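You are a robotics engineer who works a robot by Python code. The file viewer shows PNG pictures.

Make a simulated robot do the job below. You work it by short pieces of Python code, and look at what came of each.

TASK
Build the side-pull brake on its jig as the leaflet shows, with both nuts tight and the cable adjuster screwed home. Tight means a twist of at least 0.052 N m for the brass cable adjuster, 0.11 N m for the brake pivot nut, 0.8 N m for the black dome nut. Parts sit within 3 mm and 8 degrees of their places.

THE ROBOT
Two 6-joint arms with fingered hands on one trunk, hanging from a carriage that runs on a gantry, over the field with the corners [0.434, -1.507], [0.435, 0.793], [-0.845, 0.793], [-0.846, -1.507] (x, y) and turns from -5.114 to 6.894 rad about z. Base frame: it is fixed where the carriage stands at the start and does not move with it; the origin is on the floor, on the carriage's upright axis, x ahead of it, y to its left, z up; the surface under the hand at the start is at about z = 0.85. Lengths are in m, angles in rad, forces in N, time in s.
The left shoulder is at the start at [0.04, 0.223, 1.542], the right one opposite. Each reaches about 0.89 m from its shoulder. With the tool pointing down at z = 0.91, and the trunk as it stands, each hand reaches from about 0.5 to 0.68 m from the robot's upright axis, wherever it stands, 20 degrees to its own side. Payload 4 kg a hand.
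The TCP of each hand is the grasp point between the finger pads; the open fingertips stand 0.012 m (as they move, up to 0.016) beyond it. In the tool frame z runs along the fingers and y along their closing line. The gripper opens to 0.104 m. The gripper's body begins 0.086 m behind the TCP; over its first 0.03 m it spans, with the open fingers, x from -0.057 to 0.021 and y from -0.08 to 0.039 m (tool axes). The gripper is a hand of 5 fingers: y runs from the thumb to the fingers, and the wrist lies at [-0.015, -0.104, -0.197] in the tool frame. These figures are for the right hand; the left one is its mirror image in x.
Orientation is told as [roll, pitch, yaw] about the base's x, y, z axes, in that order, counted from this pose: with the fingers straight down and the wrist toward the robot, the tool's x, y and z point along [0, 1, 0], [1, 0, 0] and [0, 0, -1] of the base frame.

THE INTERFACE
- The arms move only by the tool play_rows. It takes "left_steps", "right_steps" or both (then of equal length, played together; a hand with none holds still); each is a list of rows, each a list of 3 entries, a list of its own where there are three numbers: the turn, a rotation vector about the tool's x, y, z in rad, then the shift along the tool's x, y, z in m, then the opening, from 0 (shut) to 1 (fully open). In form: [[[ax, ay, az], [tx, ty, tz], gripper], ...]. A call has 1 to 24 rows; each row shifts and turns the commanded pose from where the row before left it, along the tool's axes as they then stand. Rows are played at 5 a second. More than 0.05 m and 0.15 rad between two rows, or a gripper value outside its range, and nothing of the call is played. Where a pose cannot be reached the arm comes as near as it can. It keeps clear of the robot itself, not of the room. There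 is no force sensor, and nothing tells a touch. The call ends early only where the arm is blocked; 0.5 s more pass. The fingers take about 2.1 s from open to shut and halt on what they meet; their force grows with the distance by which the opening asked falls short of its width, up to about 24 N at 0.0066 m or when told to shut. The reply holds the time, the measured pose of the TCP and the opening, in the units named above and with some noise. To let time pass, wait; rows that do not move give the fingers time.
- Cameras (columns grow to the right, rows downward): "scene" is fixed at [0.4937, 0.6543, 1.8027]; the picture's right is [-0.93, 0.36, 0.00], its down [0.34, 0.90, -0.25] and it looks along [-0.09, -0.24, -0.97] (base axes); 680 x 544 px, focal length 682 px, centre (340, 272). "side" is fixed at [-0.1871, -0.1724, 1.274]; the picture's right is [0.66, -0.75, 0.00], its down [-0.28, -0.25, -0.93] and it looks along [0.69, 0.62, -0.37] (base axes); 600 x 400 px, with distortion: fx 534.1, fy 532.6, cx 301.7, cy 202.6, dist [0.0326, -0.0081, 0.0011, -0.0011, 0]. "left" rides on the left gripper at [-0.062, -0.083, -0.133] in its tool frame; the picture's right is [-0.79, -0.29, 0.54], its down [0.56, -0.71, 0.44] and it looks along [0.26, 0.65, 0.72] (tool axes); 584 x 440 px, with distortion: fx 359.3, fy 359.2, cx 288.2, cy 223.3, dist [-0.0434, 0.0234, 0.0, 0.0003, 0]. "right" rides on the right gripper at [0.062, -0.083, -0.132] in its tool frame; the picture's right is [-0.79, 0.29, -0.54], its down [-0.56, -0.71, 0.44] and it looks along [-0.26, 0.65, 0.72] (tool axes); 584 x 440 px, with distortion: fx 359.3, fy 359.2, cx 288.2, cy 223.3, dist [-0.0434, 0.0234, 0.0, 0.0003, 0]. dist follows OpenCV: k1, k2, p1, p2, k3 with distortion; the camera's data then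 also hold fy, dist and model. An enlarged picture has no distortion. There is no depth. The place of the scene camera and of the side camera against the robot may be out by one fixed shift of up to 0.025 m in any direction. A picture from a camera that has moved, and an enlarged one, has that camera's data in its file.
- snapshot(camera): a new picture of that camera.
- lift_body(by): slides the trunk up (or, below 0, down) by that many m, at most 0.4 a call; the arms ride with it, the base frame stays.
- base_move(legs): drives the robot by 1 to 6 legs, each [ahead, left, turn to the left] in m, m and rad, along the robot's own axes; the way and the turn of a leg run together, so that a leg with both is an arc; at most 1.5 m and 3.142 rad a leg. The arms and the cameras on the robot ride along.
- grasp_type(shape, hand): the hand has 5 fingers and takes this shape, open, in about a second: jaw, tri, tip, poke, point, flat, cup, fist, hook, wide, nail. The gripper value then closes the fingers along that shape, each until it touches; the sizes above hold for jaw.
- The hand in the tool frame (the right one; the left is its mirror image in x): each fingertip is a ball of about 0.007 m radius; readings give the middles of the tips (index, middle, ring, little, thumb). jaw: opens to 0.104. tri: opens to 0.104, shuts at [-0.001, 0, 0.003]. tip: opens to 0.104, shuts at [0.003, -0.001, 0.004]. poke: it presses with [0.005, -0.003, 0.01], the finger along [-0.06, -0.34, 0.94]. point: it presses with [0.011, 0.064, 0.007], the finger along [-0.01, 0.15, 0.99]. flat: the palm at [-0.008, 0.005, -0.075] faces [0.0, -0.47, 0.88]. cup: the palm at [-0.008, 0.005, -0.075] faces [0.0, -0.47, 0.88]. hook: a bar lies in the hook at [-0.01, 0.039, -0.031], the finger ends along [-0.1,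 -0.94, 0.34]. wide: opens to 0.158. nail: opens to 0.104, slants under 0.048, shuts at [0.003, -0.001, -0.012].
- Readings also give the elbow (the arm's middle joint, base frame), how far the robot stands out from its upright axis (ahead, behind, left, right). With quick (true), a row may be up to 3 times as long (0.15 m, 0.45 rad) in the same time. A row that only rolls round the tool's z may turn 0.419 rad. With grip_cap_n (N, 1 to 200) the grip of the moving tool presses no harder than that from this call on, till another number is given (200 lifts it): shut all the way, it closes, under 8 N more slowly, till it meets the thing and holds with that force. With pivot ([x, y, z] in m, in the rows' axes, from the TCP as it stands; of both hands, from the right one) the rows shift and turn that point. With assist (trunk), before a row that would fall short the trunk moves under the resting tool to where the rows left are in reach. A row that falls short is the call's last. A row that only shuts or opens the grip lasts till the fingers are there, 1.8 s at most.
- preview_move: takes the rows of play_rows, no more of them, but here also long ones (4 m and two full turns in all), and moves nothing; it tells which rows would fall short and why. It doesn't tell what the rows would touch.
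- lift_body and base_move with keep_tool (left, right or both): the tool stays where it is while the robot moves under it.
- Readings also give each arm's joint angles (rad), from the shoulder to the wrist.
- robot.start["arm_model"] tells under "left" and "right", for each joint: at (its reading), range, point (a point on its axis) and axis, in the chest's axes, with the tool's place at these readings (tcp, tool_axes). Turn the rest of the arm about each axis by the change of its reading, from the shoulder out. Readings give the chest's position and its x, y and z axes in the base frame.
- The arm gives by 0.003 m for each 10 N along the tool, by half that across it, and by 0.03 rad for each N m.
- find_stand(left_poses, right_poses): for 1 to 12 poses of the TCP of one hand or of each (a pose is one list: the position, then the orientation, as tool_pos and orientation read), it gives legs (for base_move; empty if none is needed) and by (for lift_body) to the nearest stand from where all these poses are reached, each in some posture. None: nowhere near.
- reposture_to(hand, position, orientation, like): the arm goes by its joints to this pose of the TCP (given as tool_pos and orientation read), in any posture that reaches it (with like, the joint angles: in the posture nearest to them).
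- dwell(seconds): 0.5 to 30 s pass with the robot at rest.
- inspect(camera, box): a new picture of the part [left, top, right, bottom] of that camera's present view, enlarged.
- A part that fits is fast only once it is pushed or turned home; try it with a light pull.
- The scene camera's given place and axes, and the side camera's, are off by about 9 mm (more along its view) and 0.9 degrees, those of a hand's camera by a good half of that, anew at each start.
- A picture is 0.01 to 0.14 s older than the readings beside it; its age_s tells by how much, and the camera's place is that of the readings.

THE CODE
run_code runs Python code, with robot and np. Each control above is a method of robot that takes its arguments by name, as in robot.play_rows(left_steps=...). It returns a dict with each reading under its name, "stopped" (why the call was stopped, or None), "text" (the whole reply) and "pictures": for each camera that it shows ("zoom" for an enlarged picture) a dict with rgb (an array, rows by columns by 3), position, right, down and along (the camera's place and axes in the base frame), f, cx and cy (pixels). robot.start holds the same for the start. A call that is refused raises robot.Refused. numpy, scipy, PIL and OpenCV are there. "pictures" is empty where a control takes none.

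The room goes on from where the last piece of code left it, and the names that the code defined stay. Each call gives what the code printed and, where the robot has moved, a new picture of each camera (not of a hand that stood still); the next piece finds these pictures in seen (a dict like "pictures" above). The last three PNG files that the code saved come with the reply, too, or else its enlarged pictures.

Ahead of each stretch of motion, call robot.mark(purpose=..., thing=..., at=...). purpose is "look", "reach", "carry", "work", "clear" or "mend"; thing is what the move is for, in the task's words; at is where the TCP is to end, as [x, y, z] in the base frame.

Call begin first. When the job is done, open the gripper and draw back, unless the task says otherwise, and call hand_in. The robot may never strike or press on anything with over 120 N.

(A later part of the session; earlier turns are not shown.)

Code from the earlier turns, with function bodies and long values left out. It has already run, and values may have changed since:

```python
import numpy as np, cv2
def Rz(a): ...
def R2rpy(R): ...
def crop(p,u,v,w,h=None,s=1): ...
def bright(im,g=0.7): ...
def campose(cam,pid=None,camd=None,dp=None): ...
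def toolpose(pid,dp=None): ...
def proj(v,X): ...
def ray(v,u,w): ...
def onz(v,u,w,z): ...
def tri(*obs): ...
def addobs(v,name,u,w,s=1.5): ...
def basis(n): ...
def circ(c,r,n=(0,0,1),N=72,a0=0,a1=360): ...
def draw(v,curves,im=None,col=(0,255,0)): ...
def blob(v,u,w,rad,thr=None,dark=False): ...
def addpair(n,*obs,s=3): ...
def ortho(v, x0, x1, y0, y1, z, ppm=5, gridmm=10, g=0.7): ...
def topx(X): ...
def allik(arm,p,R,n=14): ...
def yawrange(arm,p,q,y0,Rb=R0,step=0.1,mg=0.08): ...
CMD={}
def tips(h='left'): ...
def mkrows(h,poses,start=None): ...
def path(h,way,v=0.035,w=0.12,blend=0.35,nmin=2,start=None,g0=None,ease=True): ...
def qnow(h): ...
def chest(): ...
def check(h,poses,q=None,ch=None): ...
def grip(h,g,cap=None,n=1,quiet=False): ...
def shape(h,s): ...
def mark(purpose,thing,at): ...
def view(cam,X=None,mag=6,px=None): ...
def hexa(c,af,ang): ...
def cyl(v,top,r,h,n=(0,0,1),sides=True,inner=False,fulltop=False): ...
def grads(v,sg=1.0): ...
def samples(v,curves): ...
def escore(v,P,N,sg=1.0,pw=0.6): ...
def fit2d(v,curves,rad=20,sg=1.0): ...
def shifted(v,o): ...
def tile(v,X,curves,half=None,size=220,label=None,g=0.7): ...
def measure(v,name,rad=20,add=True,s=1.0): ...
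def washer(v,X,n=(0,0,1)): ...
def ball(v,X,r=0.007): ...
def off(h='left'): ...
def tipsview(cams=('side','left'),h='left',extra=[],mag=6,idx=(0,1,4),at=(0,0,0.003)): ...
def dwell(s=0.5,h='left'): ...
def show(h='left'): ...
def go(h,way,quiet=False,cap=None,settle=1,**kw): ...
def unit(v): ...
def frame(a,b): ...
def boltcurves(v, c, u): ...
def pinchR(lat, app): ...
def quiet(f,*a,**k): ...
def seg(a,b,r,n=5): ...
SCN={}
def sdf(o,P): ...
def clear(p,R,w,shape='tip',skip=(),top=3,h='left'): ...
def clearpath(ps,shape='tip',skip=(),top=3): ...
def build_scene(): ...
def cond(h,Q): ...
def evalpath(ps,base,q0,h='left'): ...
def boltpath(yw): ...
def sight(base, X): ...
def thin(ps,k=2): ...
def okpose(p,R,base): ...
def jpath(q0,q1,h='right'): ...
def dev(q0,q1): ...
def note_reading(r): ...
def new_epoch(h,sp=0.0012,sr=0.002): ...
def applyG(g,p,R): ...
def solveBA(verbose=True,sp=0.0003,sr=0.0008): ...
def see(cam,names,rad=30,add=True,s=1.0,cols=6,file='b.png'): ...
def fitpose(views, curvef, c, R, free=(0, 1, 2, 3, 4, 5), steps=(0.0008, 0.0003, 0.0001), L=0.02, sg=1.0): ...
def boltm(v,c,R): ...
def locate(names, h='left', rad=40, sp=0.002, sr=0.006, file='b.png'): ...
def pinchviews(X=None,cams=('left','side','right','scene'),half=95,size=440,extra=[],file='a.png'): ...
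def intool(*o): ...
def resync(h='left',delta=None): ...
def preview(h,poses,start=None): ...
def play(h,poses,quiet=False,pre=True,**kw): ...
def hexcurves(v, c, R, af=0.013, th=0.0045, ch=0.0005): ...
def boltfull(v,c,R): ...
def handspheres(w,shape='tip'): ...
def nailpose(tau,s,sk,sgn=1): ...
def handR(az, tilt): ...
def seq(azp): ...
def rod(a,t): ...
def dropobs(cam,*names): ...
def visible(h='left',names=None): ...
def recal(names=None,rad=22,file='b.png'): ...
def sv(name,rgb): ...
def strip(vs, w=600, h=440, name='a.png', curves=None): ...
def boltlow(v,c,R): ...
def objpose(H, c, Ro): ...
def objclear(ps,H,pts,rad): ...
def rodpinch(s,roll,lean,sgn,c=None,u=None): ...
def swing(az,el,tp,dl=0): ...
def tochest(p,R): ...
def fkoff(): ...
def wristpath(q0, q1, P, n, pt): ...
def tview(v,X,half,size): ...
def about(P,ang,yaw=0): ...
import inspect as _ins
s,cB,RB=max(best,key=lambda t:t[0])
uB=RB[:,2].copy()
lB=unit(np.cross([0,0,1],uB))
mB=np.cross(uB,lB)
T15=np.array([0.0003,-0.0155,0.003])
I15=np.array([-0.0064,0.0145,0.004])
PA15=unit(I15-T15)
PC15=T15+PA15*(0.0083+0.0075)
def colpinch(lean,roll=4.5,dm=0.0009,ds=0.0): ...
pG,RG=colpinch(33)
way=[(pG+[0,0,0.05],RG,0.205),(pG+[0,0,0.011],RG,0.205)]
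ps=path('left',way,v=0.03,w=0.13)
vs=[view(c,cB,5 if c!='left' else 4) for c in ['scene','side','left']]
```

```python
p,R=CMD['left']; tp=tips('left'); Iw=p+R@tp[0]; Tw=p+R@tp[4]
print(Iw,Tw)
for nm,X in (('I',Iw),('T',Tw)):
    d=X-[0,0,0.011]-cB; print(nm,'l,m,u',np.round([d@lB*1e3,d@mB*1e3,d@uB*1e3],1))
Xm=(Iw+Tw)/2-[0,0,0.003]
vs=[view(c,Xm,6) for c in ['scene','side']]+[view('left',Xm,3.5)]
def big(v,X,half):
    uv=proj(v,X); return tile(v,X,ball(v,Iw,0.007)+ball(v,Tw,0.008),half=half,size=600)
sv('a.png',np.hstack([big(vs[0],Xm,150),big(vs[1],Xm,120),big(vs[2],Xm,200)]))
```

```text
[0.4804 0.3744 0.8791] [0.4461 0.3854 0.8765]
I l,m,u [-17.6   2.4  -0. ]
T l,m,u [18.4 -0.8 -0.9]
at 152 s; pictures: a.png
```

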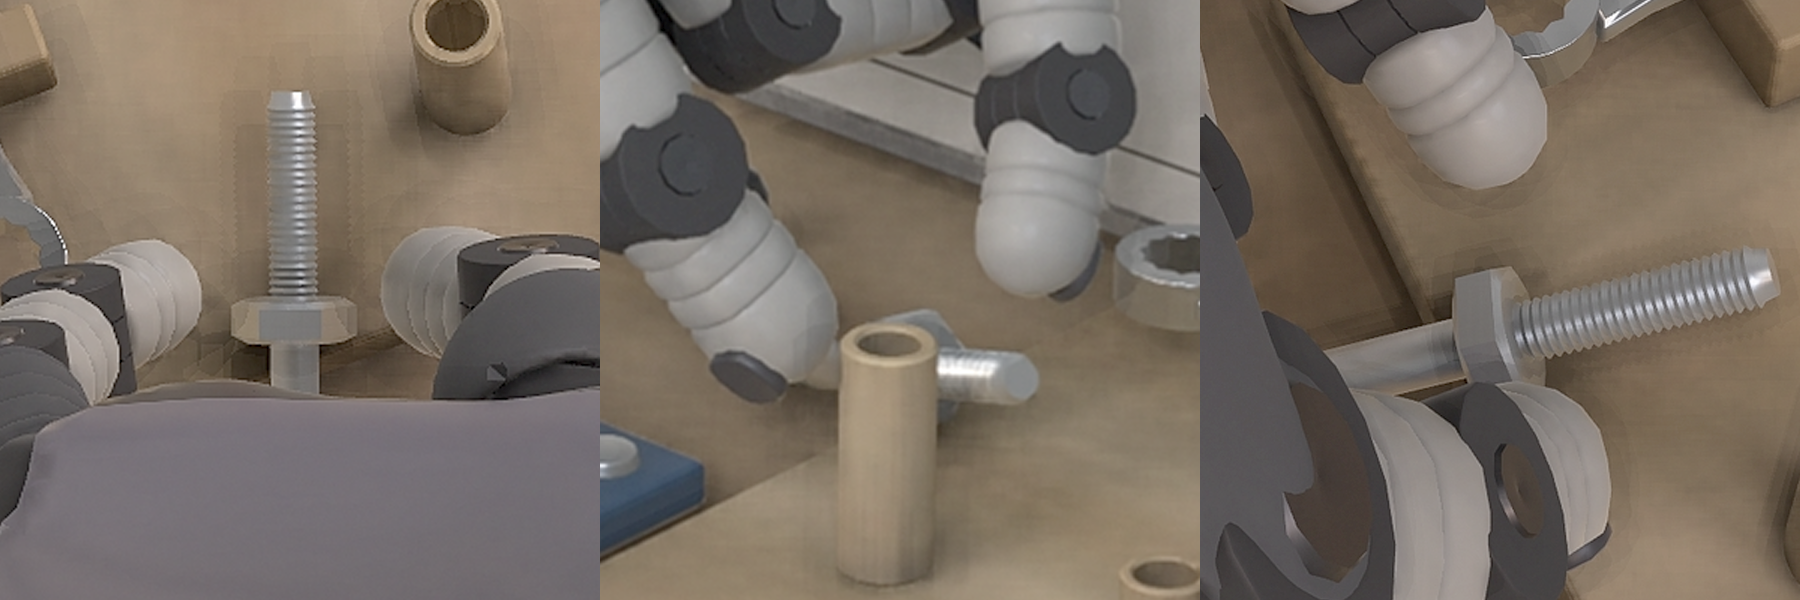

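```python
b=ball(vs[0],Iw,0.007); print(type(b),np.shape(b))
def balls(v,L):
    o=[]
    for X,r in L:
        b=ball(v,X,r); o+= b if isinstance(b,list) else [b]
    return o
def big(v,X,half,curves): return tile(v,X,curves,half=half,size=600)
sv('a.png',np.hstack([big(v,Xm,hf,balls(v,[(Iw,0.007),(Tw,0.008)])) for v,hf in zip(vs,[150,120,200])]))
```

```text
<class 'numpy.ndarray'> (37, 3)
at 152 s; pictures: a.png
```

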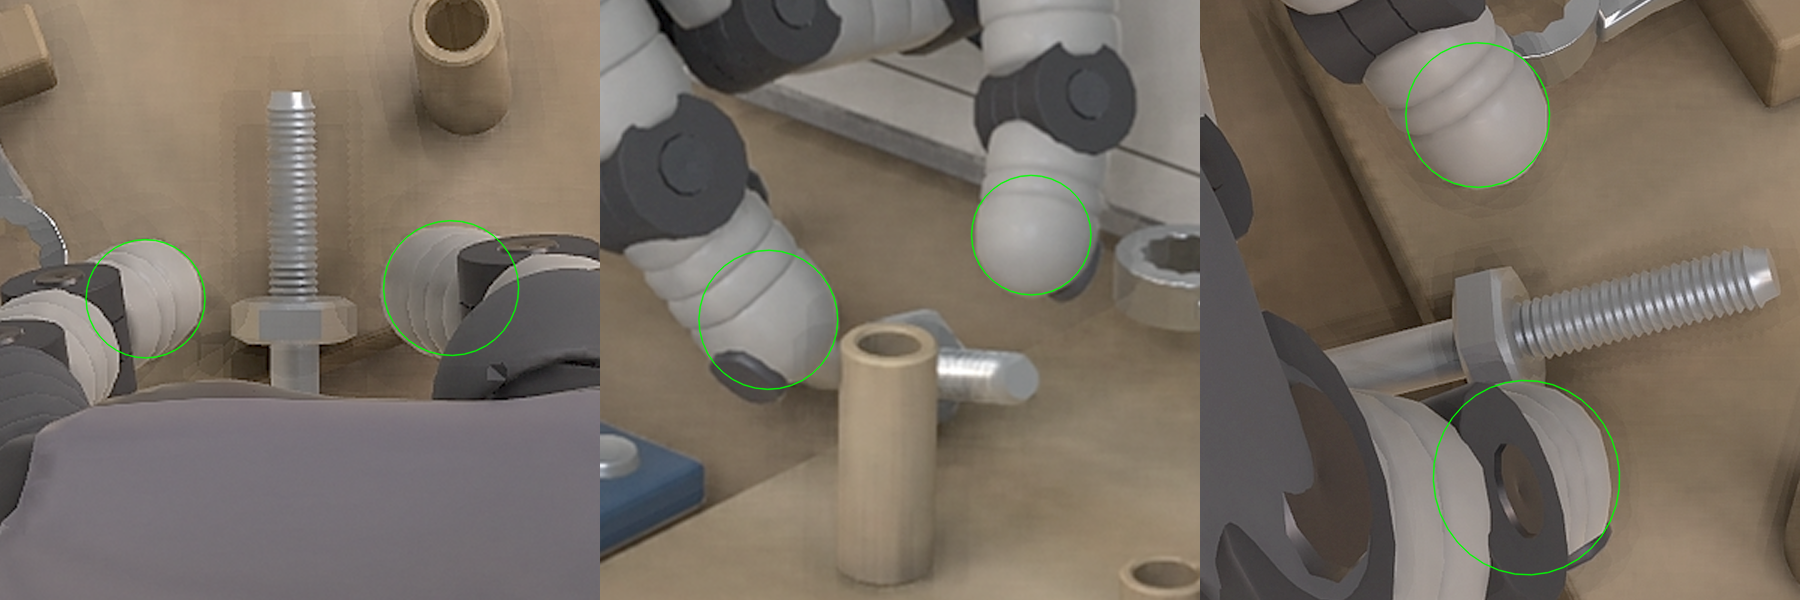

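```python
r=go('left',[(pG+[0,0,0.0002],RG,0.205)],v=0.005,settle=3)
def rel():
    p,R=CMD['left']; tp=tips('left'); Iw=p+R@tp[0]; Tw=p+R@tp[4]
    print('tips',tp[0],tp[4],'dist',np.linalg.norm(tp[0]-tp[4]).round(4))
    return Iw,Tw
Iw,Tw=rel()
for nm,X in (('I',Iw),('T',Tw)):
    d=X-cB; print(nm,'l,m,u',np.round([d@lB*1e3,d@mB*1e3,d@uB*1e3],1))
def look3(X,cur,hs=(150,120,200),cams=('scene','side','left'),mags=(6,6,3.5),name='a.png'):
    vs=[view(c,X,m) for c,m in zip(cams,mags)]
    sv(name,np.hstack([big(v,X,hf,cur(v)) for v,hf in zip(vs,hs)])); return vs
vs=look3(cB,lambda v:balls(v,[(Iw,0.007),(Tw,0.008)])+hexcurves(v,cB,RB))
```

```text
left66 t 154.0 cmd [0.4645 0.3847 0.8682] rpy [-33.7   1.2  -7.7] w 0.0216 | read-cmd [-0.4  0.4 -0.7] fk-cmd [ 0.6 -0.7  0.9] rot [-1.  1. -1.] 
tips [-0.007   0.0171  0.004 ] [ 0.0001 -0.0183  0.0033] dist 0.0361
I l,m,u [-17.6   2.6  -0.1]
T l,m,u [18.4 -0.6 -0.9]
at 154 s; pictures: scene, left, side, a.png
```

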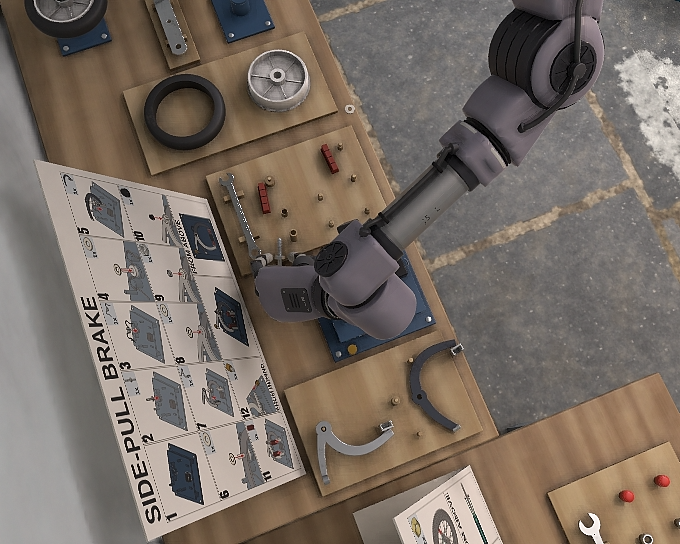

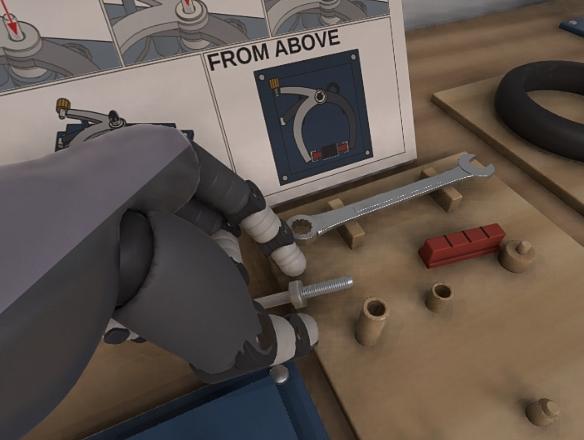

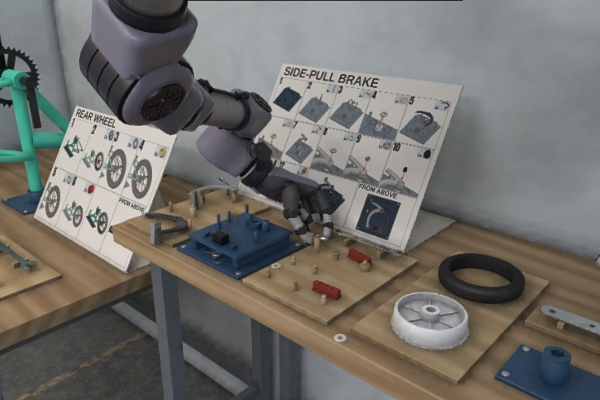

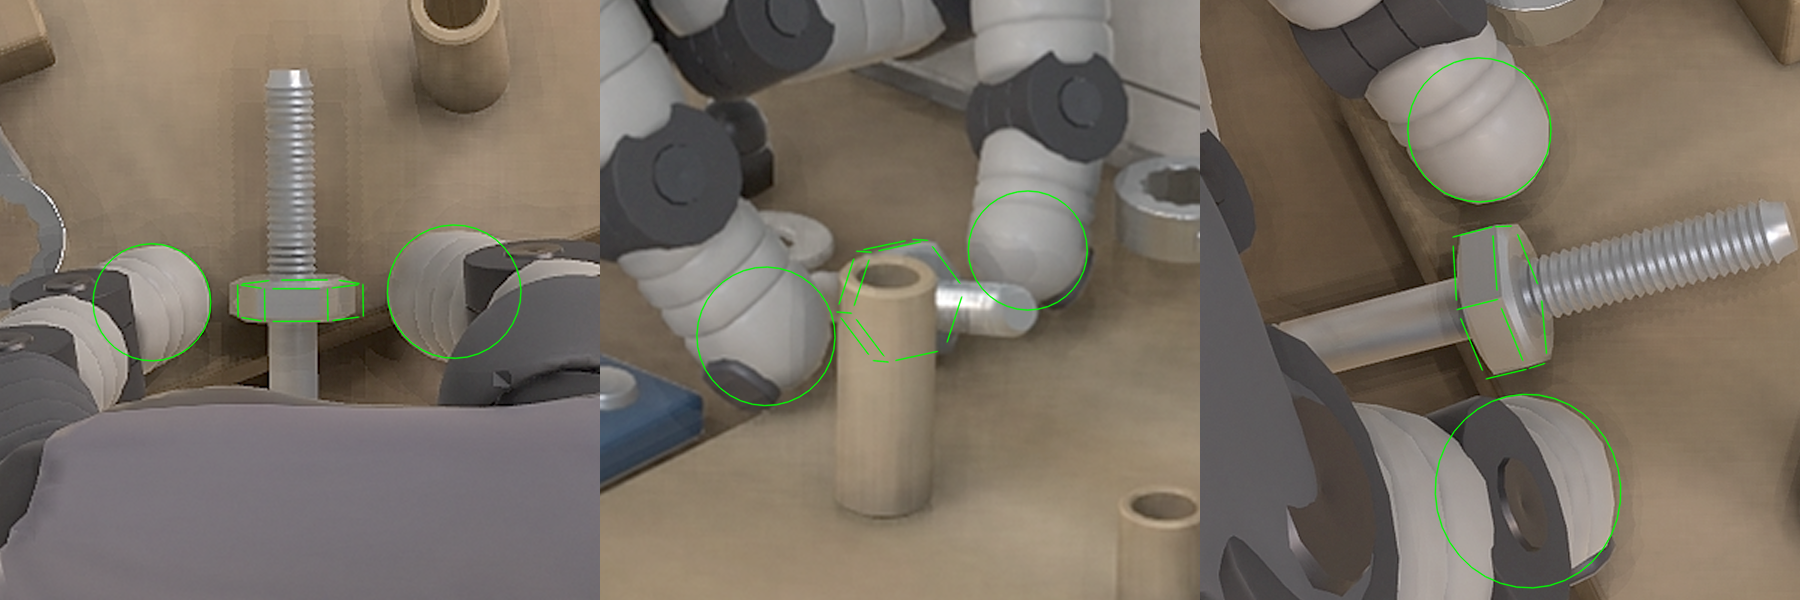

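```python
r=go('left',[(pG+[0,0.0003,-0.0008],RG,0.205)],v=0.005,settle=2)
Iw,Tw=rel()
for nm,X in (('I',Iw),('T',Tw)):
    d=X-cB; print(nm,'l,m,u',np.round([d@lB*1e3,d@mB*1e3,d@uB*1e3],1))
vs=look3(cB,lambda v:balls(v,[(Iw,0.007),(Tw,0.008)])+hexcurves(v,cB,RB))
```

```text
left67 t 155.5 cmd [0.4645 0.385  0.8672] rpy [-33.8   1.2  -7.7] w 0.0233 | read-cmd [ 1.6 -0.2 -0.3] fk-cmd [ 0.9 -0.4  1.3] rot [-3.  1. -1.] 
tips [-0.007   0.0171  0.004 ] [ 0.0005 -0.0185  0.002 ] dist 0.0364
I l,m,u [-17.5   1.7   0.5]
T l,m,u [18.9 -0.2  0.3]
at 155 s; pictures: scene, side, a.png
```

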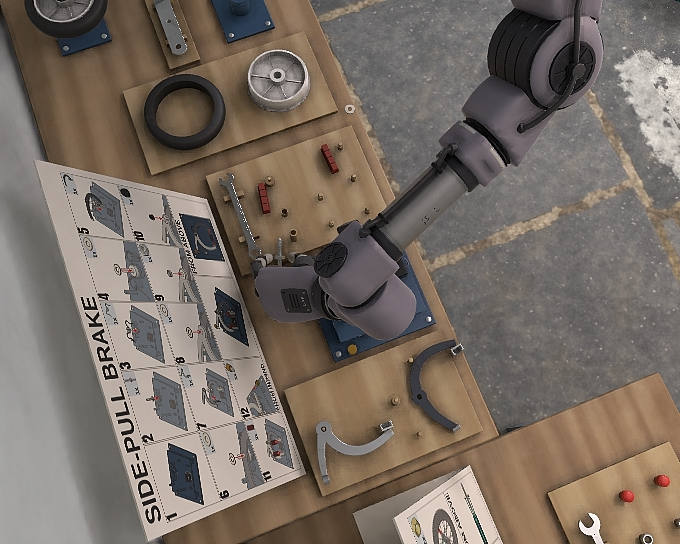

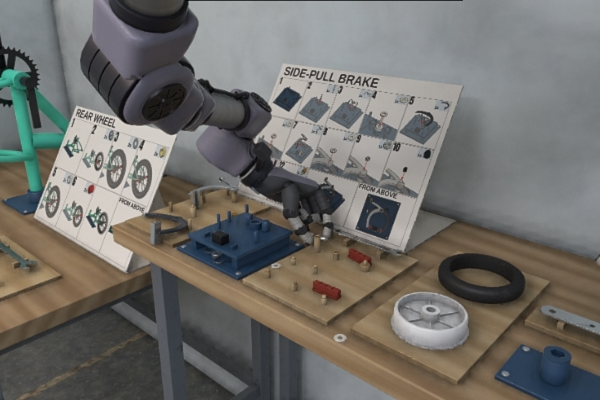

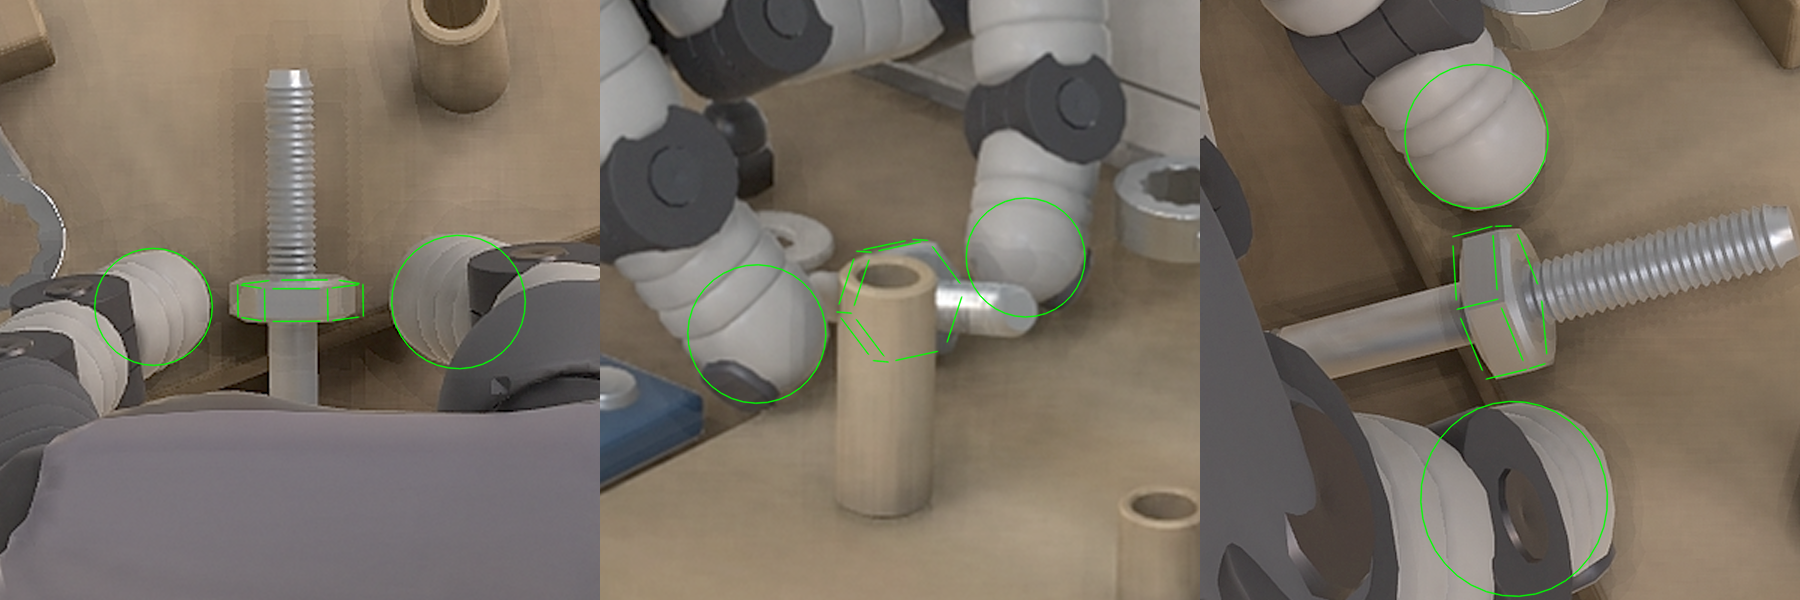

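```python
def hexclosest(P,c,th,Rr=7.5):
    V=np.array([[np.cos(th+k*np.pi/3),np.sin(th+k*np.pi/3)] for k in range(7)])*Rr+c
    best=None
    for a,b in zip(V[:-1],V[1:]):
        t=np.clip((P-a)@(b-a)/((b-a)@(b-a)),0,1); q=a+t*(b-a); d=np.linalg.norm(P-q)
        if best is None or d<best[0]: best=(d,q)
    return best
def simhex(mT,mI,rT=7.0,rI=6.0,mu=0.0,T=400):
    from scipy.optimize import brentq
    c=np.zeros(2); th=0.
    for it in range(T):
        Ps=[]
        try:
            for m,r,sg in((mT,rT,-1),(mI,rI,1)):
                x=brentq(lambda x:hexclosest(np.array([sg*x,m]),c,th)[0]-r,5,25); Ps.append(np.array([sg*x,m]))
        except: return None
        q=[hexclosest(P,c,th)[1] for P in Ps]; n=[unit(qq-P) for qq,P in zip(q,Ps)]
        L=unit(q[1]-q[0]); F=[L,-L]; A=[];b=[]; act=0
        for k in range(2):
            t=np.array([-n[k][1],n[k][0]]); rr=q[k]-c; J=np.array([[1,0,-rr[1],0],[0,1,rr[0],0]],float); J[0,3]=-(1 if k==0 else -1)
            ft=F[k]@t/(F[k]@n[k]); s=np.sign(ft)*max(abs(ft)-mu,0); act+=abs(s)
            A+=[n[k]@J,t@J]; b+=[0,-s]
        if act<2e-3: break
        v=np.linalg.solve(np.array(A),np.array(b))*0.3; c=c+[0,v[1]]; th+=v[2]
        if abs(c[1])>7: return None
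    return round(np.degrees(th)),round(c[1],1),it
for mu in [0,0.3]:
  for mT in [-1,0,1,2]:
    print(mu,mT,[simhex(mT,mI,mu=mu,T=250) for mI in [1,2,3,4,5]])
```

```text
0 -1 [(-26, np.float64(-0.1), 81), (-23, np.float64(-0.5), 78), (-21, np.float64(-0.7), 78), (-19, np.float64(-1.0), 83), None]
0 0 [(-28, np.float64(-1.2), 93), (-26, np.float64(-2.0), 101), None, None, None]
0 1 [None, None, None, None, None]
0 2 [None, None, None, None, None]
0.3 -1 [(0, np.float64(0.0), 0), (-12, np.float64(-1.6), 171), (-9, np.float64(-1.2), 150), (-6, np.float64(-0.8), 139), (-3, np.float64(-0.4), 120)]
0.3 0 [(0, np.float64(0.0), 0), (-12, np.float64(-1.6), 171), (-9, np.float64(-1.2), 150), (-6, np.float64(-0.8), 139), (-3, np.float64(-0.4), 120)]
0.3 1 [(0, np.float64(0.0), 0), (-12, np.float64(-1.6), 171), (-9, np.float64(-1.2), 150), (-6, np.float64(-0.8), 139), None]
0.3 2 [(0, np.float64(0.0), 0), None, None, None, None]
at 155 s; pictures: none, as the robot has not moved
```

```python
pG,RG=colpinch(10,roll=5.5,dm=0.0005,ds=0.0002)
Iw=pG+RG@np.array([-0.007,0.0171,0.004]); Tw=pG+RG@np.array([0.0001,-0.0183,0.0033])
for nm,X in (('I',Iw),('T',Tw)):
    d=X-cB; print(nm,X.round(4),'l,m,u',np.round([d@lB*1e3,d@mB*1e3,d@uB*1e3],1))
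pm,Rm=colpinch(21,roll=5.5,dm=0.0005,ds=0.0002)
r=go('left',[(pm+[0,0.0003,0.002],Rm,0.205),(pG+[0,0,0.001],RG,0.205),(pG,RG,0.205)],v=0.004,w=0.07,settle=3)
Iw,Tw=rel()
for nm,X in (('I',Iw),('T',Tw)):
    d=X-cB; print(nm,'l,m,u',np.round([d@lB*1e3,d@mB*1e3,d@uB*1e3],1))
vs=look3(cB,lambda v:balls(v,[(Iw,0.007),(Tw,0.008)])+hexcurves(v,cB,RB))
```

```text
I [0.4804 0.3745 0.868 ] l,m,u [-17.5   2.3   0.2]
T [0.4461 0.3853 0.8644] l,m,u [18.3 -1.8 -0.5]
left68 t 158.3 cmd [0.4641 0.384  0.8692] rpy [-11.2  -4.5  -6.2] w 0.0203 | read-cmd [0.3 0.1 3. ] fk-cmd [ 0.3 -1.   3. ] rot [ 2.  3. -1.] 
tips [-0.007   0.0171  0.004 ] [ 0.0004 -0.0193  0.0029] dist 0.0372
I l,m,u [-17.5   2.3   0.2]
T l,m,u [19.4 -1.5 -0.5]
at 158 s; pictures: scene, left, side, a.png
```

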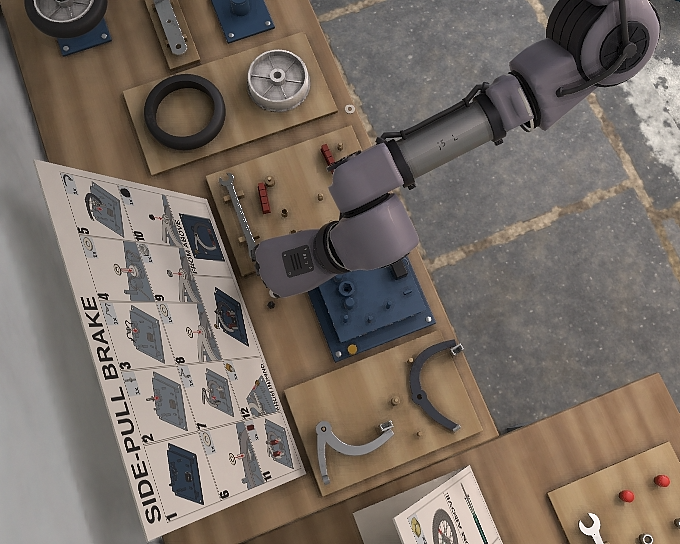

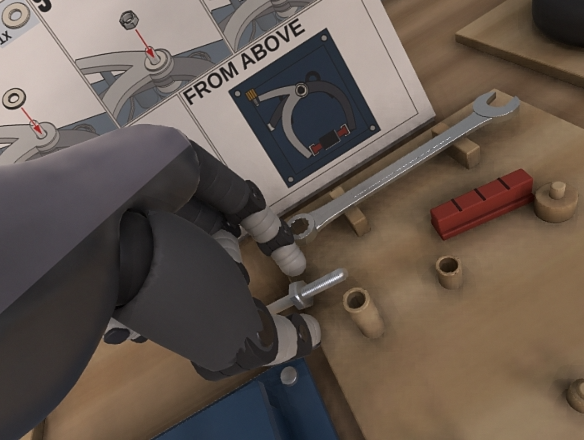

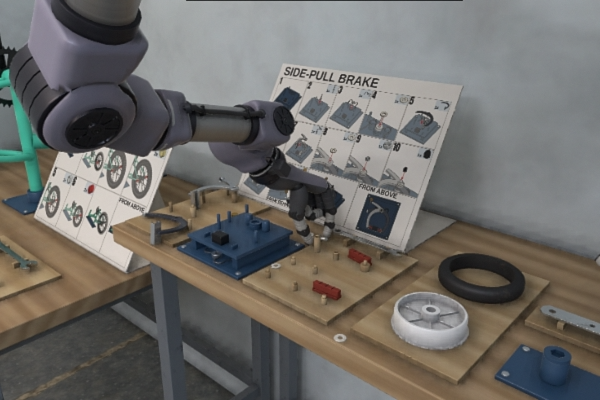

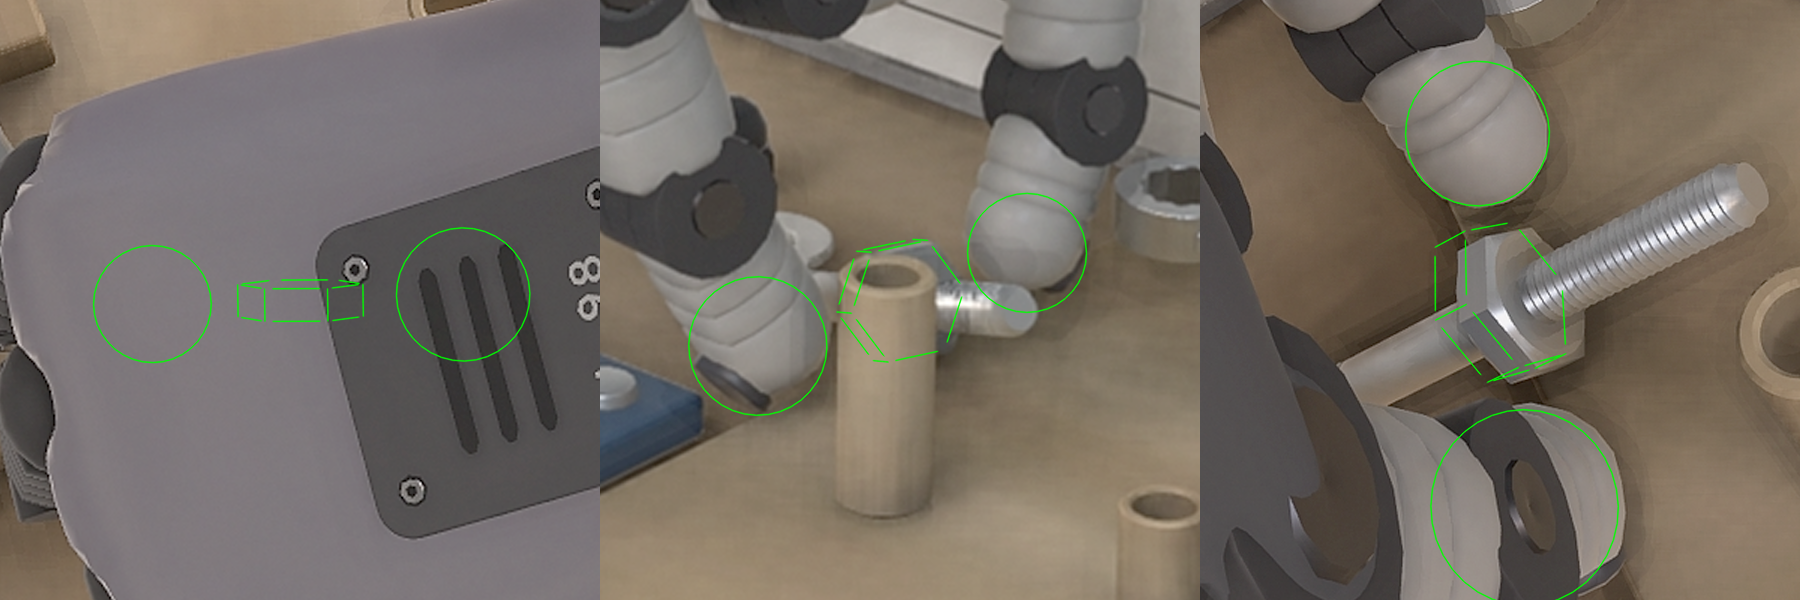

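```python
pG,RG=colpinch(10,roll=1.5,dm=0.0014,ds=0.0002)
r=go('left',[(pG,RG,0.205)],v=0.004,w=0.05,settle=3)
Iw,Tw=rel()
for nm,X in (('I',Iw),('T',Tw)):
    d=X-cB; print(nm,'l,m,u',np.round([d@lB*1e3,d@mB*1e3,d@uB*1e3],1))
vs=look3(cB,lambda v:balls(v,[(Iw,0.007),(Tw,0.008)])+hexcurves(v,cB,RB),cams=('right','side','left'),hs=(100,120,200))
SCN['trayA']=('box',[0.29,0.205,0.85],[0.525,0.3828,0.859])
def colp(c,u,lean,roll,dm=0.,ds=0.,PA_=PA15,PC_=PC15):
    l=unit(np.cross([0,0,1],u)); m=np.cross(u,l)
    a=-l*np.cos(np.radians(roll))+m*np.sin(np.radians(roll))
    uh_=unit(u*[1,1,0]); app=-uh_*np.sin(np.radians(lean))+np.array([0,0,-np.cos(np.radians(lean))])
    R=frame(a,app)@frame(PA_,np.array([0,0,1.])).T
    return c+m*dm+u*ds-R@PC_,R
for yaw,dx in [(-25,0.002),(-30,0.003),(-35,0.004),(-40,0.005),(-45,0.006)]:
    Z=Rz(np.radians(yaw)); piv=np.array([0.4636,0.3797,0.859]); c2=piv+Z@(cB-piv)+[dx,0,0]; u2=Z@uB
    e=c2-u2*0.0278; dt=min(np.linalg.norm((c2+u2*s)[:2]-[0.434,0.3585]) for s in np.linspace(-0.0278,0,20))-0.0085
    print('yaw',yaw,'tube gap',round(dt*1e3,1))
    for lean,roll in [(10,15),(10,20),(25,15),(25,20)]:
        p,R=colp(c2,u2,lean,roll); print('   ',lean,roll,np.degrees(R2rpy(R)).round(0),clear(p,R,0.020,'tip',top=4),clear(p,R,0.013,'tip',top=1))
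```

```text
left69 t 160.1 cmd [0.4645 0.3842 0.8701] rpy [-10.6  -1.1  -7.6] w 0.0204 | read-cmd [1.6 0.1 0.2] fk-cmd [ 1.1 -0.9  0.8] rot [-3. -2.  0.] 
tips [-0.007   0.0171  0.004 ] [ 0.0006 -0.0177  0.0033] dist 0.0356
I l,m,u [-17.6   1.9   0.2]
T l,m,u [18.   0.5  0.1]
yaw -25 tube gap 5.0
    10 15 [-14. -13. -27.] [(-0.3, 'thumb', 'trayA'), (0.2, 'index', 'ring'), (1.6, 'thumb', 'base'), (1.8, 'thumb', 'table')] [(-1.4, 'thumb', 'trayA')]
    10 20 [-15. -18. -25.] [(-1.3, 'thumb', 'trayA'), (0.1, 'thumb', 'deck'), (0.4, 'thumb', 'table'), (1.1, 'index', 'ring')] [(-2.4, 'thumb', 'trayA')]
    25 15 [-29. -10. -28.] [(-0.4, 'index', 'ring'), (-0.1, 'thumb', 'trayA'), (1.7, 'thumb', 'base'), (2.0, 'thumb', 'table')] [(-1.4, 'thumb', 'trayA')]
    25 20 [-30. -14. -26.] [(-1.2, 'thumb', 'trayA'), (0.5, 'index', 'ring'), (0.6, 'thumb', 'table'), (1.3, 'thumb', 'base')] [(-2.4, 'thumb', 'trayA')]
yaw -30 tube gap 5.0
    10 15 [-14. -13. -32.] [(-0.2, 'index', 'ring'), (0.9, 'thumb', 'trayA'), (1.8, 'thumb', 'table'), (3.0, 'thumb', 'base')] [(-0.6, 'thumb', 'trayA')]
    10 20 [-15. -18. -30.] [(-0.2, 'thumb', 'trayA'), (0.4, 'thumb', 'table'), (0.5, 'index', 'ring'), (2.5, 'thumb', 'base')] [(-1.5, 'thumb', 'trayA')]
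    25 15 [-29. -10. -33.] [(-1.1, 'index', 'ring'), (1.0, 'thumb', 'trayA'), (2.0, 'thumb', 'table'), (3.1, 'thumb', 'base')] [(-0.5, 'thumb', 'trayA')]
    25 20 [-30. -14. -31.] [(-0.2, 'index', 'ring'), (-0.0, 'thumb', 'trayA'), (0.6, 'thumb', 'table'), (2.6, 'thumb', 'base')] [(-1.5, 'thumb', 'trayA')]
yaw -35 tube gap 5.5
    10 15 [-14. -13. -37.] [(-0.4, 'index', 'ring'), (1.8, 'thumb', 'table'), (1.9, 'thumb', 'trayA'), (3.8, 'index', 'trayA')] [(0.2, 'thumb', 'trayA')]
    10 20 [-15. -18. -35.] [(0.1, 'index', 'ring'), (0.4, 'thumb', 'table'), (0.9, 'thumb', 'trayA'), (4.2, 'thumb', 'base')] [(-0.7, 'thumb', 'trayA')]
    25 15 [-29. -10. -38.] [(-1.5, 'index', 'ring'), (2.0, 'thumb', 'table'), (2.0, 'thumb', 'trayA'), (3.8, 'index', 'trayA')] [(0.2, 'thumb', 'trayA')]
    25 20 [-30. -14. -36.] [(-0.7, 'index', 'ring'), (0.6, 'thumb', 'table'), (1.0, 'thumb', 'trayA'), (4.2, 'thumb', 'base')] [(-0.7, 'thumb', 'trayA')]
yaw -40 tube gap 6.3
    10 15 [-14. -13. -42.] [(-0.4, 'index', 'ring'), (1.8, 'thumb', 'table'), (2.8, 'thumb', 'trayA'), (3.8, 'index', 'trayA')] [(0.9, 'thumb', 'trayA')]
    10 20 [-15. -18. -40.] [(-0.0, 'index', 'ring'), (0.4, 'thumb', 'table'), (1.9, 'thumb', 'trayA'), (5.1, 'index', 'trayA')] [(-0.0, 'thumb', 'trayA')]
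    25 15 [-29. -10. -43.] [(-1.8, 'index', 'ring'), (2.0, 'thumb', 'table'), (3.0, 'thumb', 'trayA'), (3.8, 'index', 'trayA')] [(0.2, 'index', 'ring')]
    25 20 [-30. -14. -41.] [(-1.1, 'index', 'ring'), (0.6, 'thumb', 'table'), (2.0, 'thumb', 'trayA'), (5.1, 'index', 'trayA')] [(0.0, 'thumb', 'trayA')]
yaw -45 tube gap 7.6
    10 15 [-14. -13. -47.] [(-0.2, 'index', 'ring'), (1.8, 'thumb', 'table'), (3.7, 'thumb', 'trayA'), (3.8, 'index', 'trayA')] [(1.5, 'thumb', 'trayA')]
    10 20 [-15. -18. -45.] [(-0.0, 'index', 'ring'), (0.4, 'thumb', 'table'), (2.8, 'thumb', 'trayA'), (5.1, 'index', 'trayA')] [(0.6, 'thumb', 'trayA')]
    25 15 [-29. -10. -48.] [(-1.8, 'index', 'ring'), (2.0, 'thumb', 'table'), (3.8, 'index', 'trayA'), (3.8, 'thumb', 'trayA')] [(-0.1, 'index', 'ring')]
    25 20 [-30. -14. -46.] [(-1.2, 'index', 'ring'), (0.6, 'thumb', 'table'), (2.9, 'thumb', 'trayA'), (5.1, 'index', 'trayA')] [(0.7, 'thumb', 'trayA')]
at 160 s; pictures: scene, left, side, a.png
```

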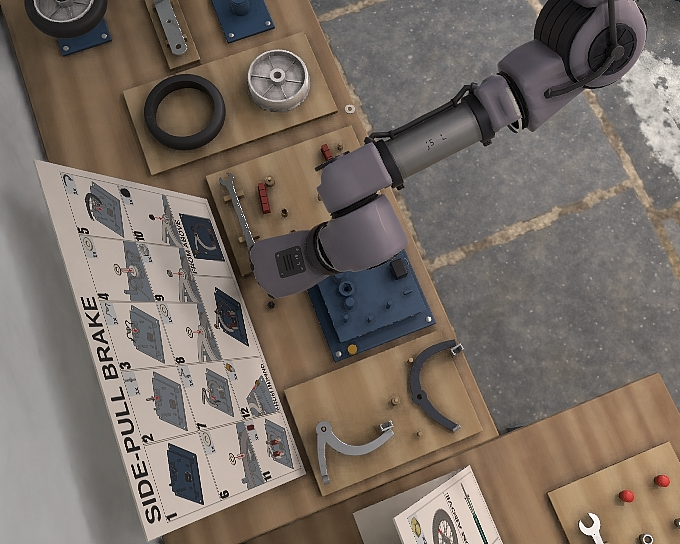

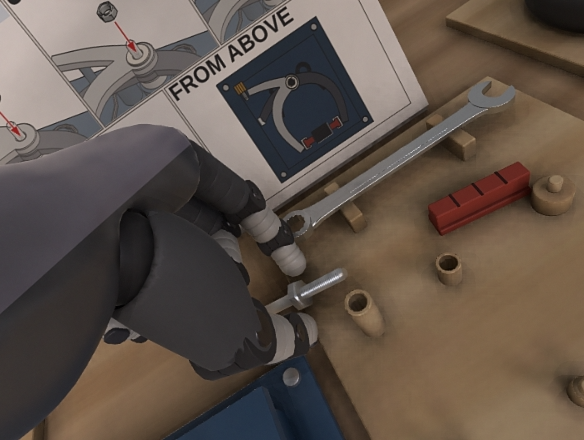

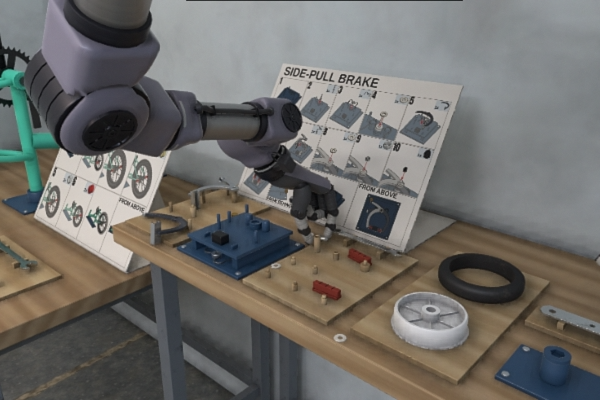

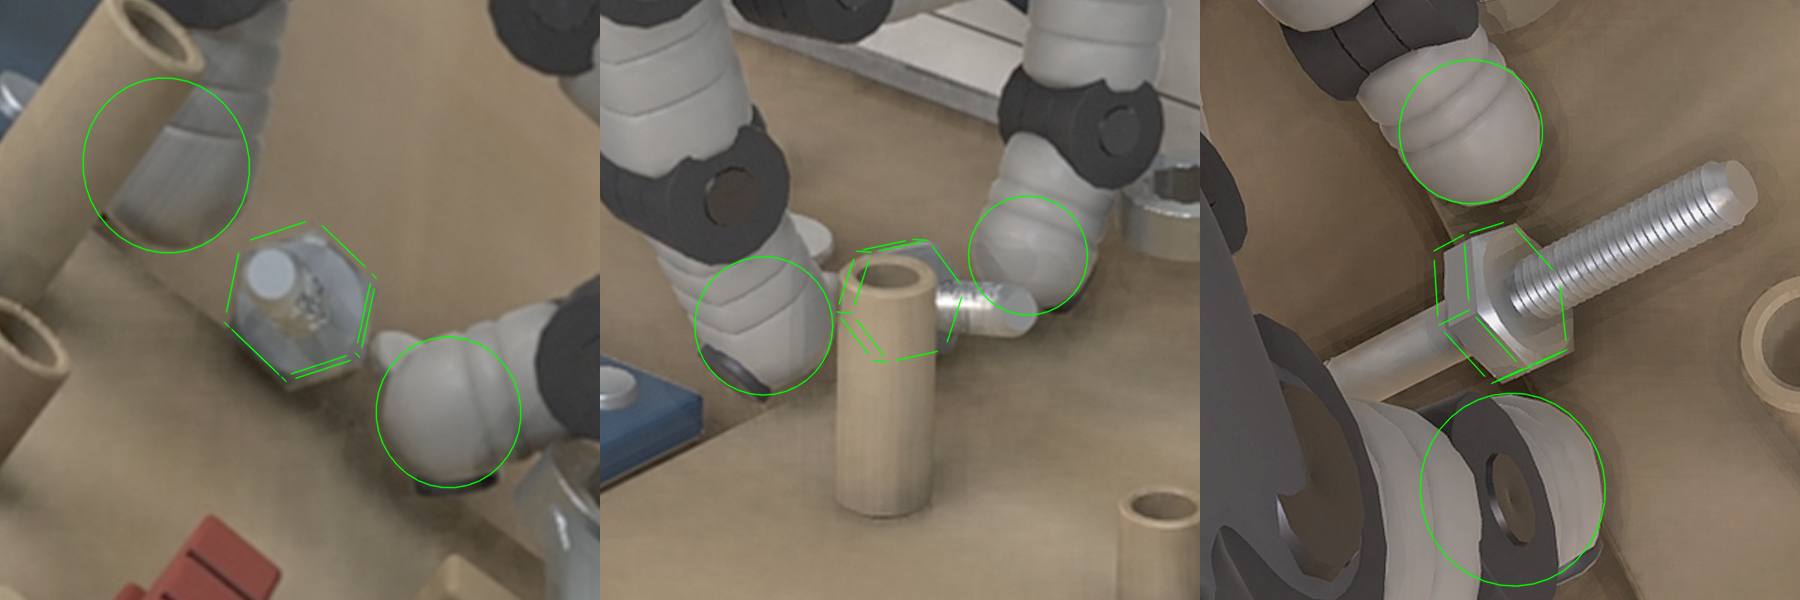

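```python
mark('mend','centre bolt',pG)
r=grip('left',0.0,cap=3,n=1)
Iw,Tw=rel()
for nm,X in (('I',Iw),('T',Tw)):
    d=X-cB; print(nm,'l,m,u',np.round([d@lB*1e3,d@mB*1e3,d@uB*1e3],1))
vs=look3(cB,lambda v:balls(v,[(Iw,0.007),(Tw,0.008)])+hexcurves(v,cB,RB),cams=('right','side','left'),hs=(100,120,200))
Iw,Tw=rel()
```

```text
left70 t 161.2 cmd [0.4645 0.3842 0.8701] rpy [-10.4  -0.9  -7.7] w 0.0063 | read-cmd [1.3 0.6 1.2] fk-cmd [-0.8 -1.3  0.5] rot [ 1.  1. -2.] 
tips [-0.0057  0.0109  0.0038] [ 0.0001 -0.0124  0.0045] dist 0.024
I l,m,u [-11.3   1.8   0.1]
T l,m,u [12.6 -0.2  0.9]
tips [-0.0057  0.0109  0.0038] [ 0.0001 -0.0124  0.0045] dist 0.024
at 161 s; pictures: scene, left, side, a.png
```

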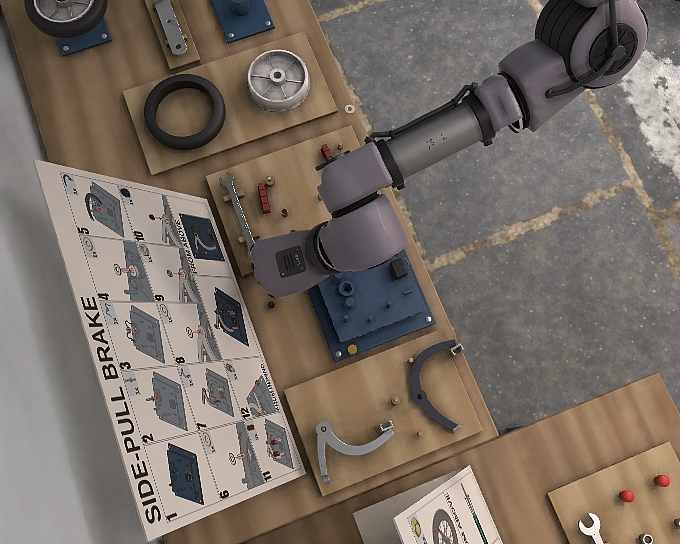

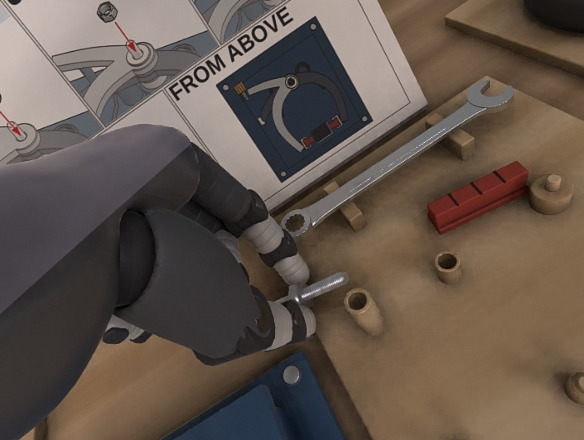

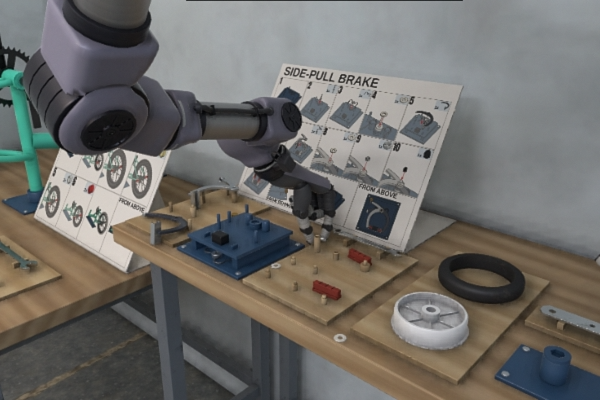

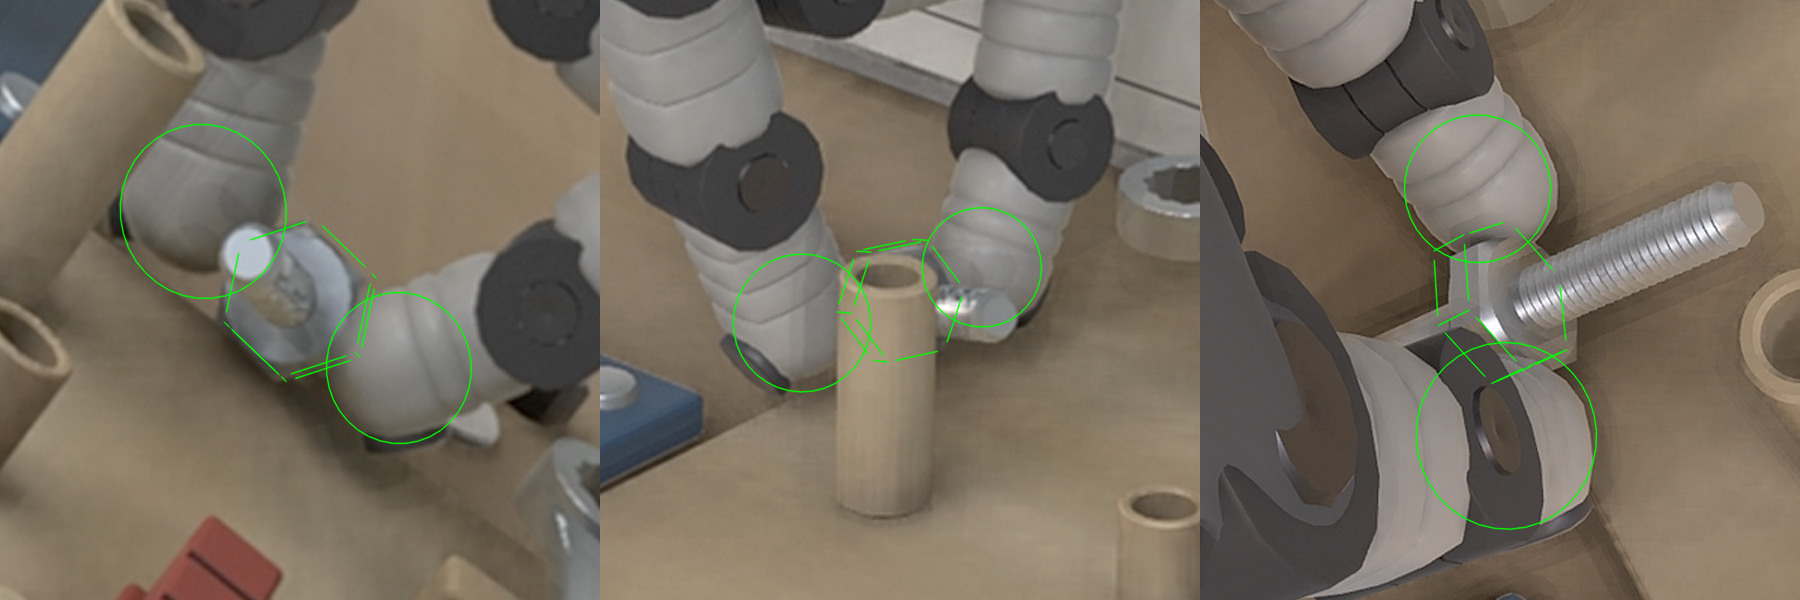

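```python
r=dwell(0.5)
Iw,Tw=rel()
for nm,X in (('I',Iw),('T',Tw)):
    d=X-cB; print(nm,'l,m,u',np.round([d@lB*1e3,d@mB*1e3,d@uB*1e3],1))
vs=look3(cB,lambda v:[],cams=('right','side','left'),hs=(100,120,200))
print(r['text'][:1500])
```

```text
left71 t 161.7 cmd [0.4645 0.3842 0.8701] rpy [-10.5  -1.   -7.7] w 0.0067 | read-cmd [1.4 0.6 1.1] fk-cmd [-0.6 -1.3  0.6] rot [-1. -1. -2.] 
tips [-0.0057  0.0109  0.0038] [ 0.0001 -0.0124  0.0045] dist 0.024
I l,m,u [-11.3   1.8   0.1]
T l,m,u [12.6 -0.2  0.9]
time_s: 161.7
left_tool_pos: [0.4659, 0.3848, 0.8712]
left_orientation: [-0.184, -0.018, -0.134]
left_width: 0.0067
left_shape: tip
left_fingertips: [[-0.0057, 0.0109, 0.0038], [0.01, -0.0042, -0.0531], [0.0265, -0.0057, -0.0598], [0.0419, -0.0082, -0.0653], [0.0001, -0.0124, 0.0045]]
left_joint angles: [-0.133, 0.635, 0.0, 1.503, 1.023, -0.784, -0.326]
left_elbow: [0.0723, 0.3538, 1.1651]
right_tool_pos: [0.4286, -0.1102, 0.98]
right_orientation: [-0.027, -0.284, 1.429]
right_width: 0.1038
right_shape: jaw
right_fingertips: [[0.0112, 0.0577, 0.0025], [-0.0098, 0.0583, 0.0038], [-0.0308, 0.0591, 0.0002], [-0.0547, 0.0553, -0.0176], [-0.0003, -0.0592, 0.0024]]
right_joint angles: [-0.051, 0.044, 0.0, 1.696, -2.183, 1.457, 1.716]
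right_elbow: [0.1102, -0.3096, 1.0955]
trunk travel left (down, up): [-0.615, 0.185]
robot x, y, heading: [0.0505, -0.0752, 0.024]
stands out: [0.469, 0.094, 0.566, 0.29]
chest position: [0.051, -0.0747, 1.4414]
chest axes: [[0.9997, 0.0226, 0.0001], [-0.0226, 0.9997, 0.0003], [-0.0001, -0.0003, 1.0]]
at 162 s; pictures: scene, side, a.png
```

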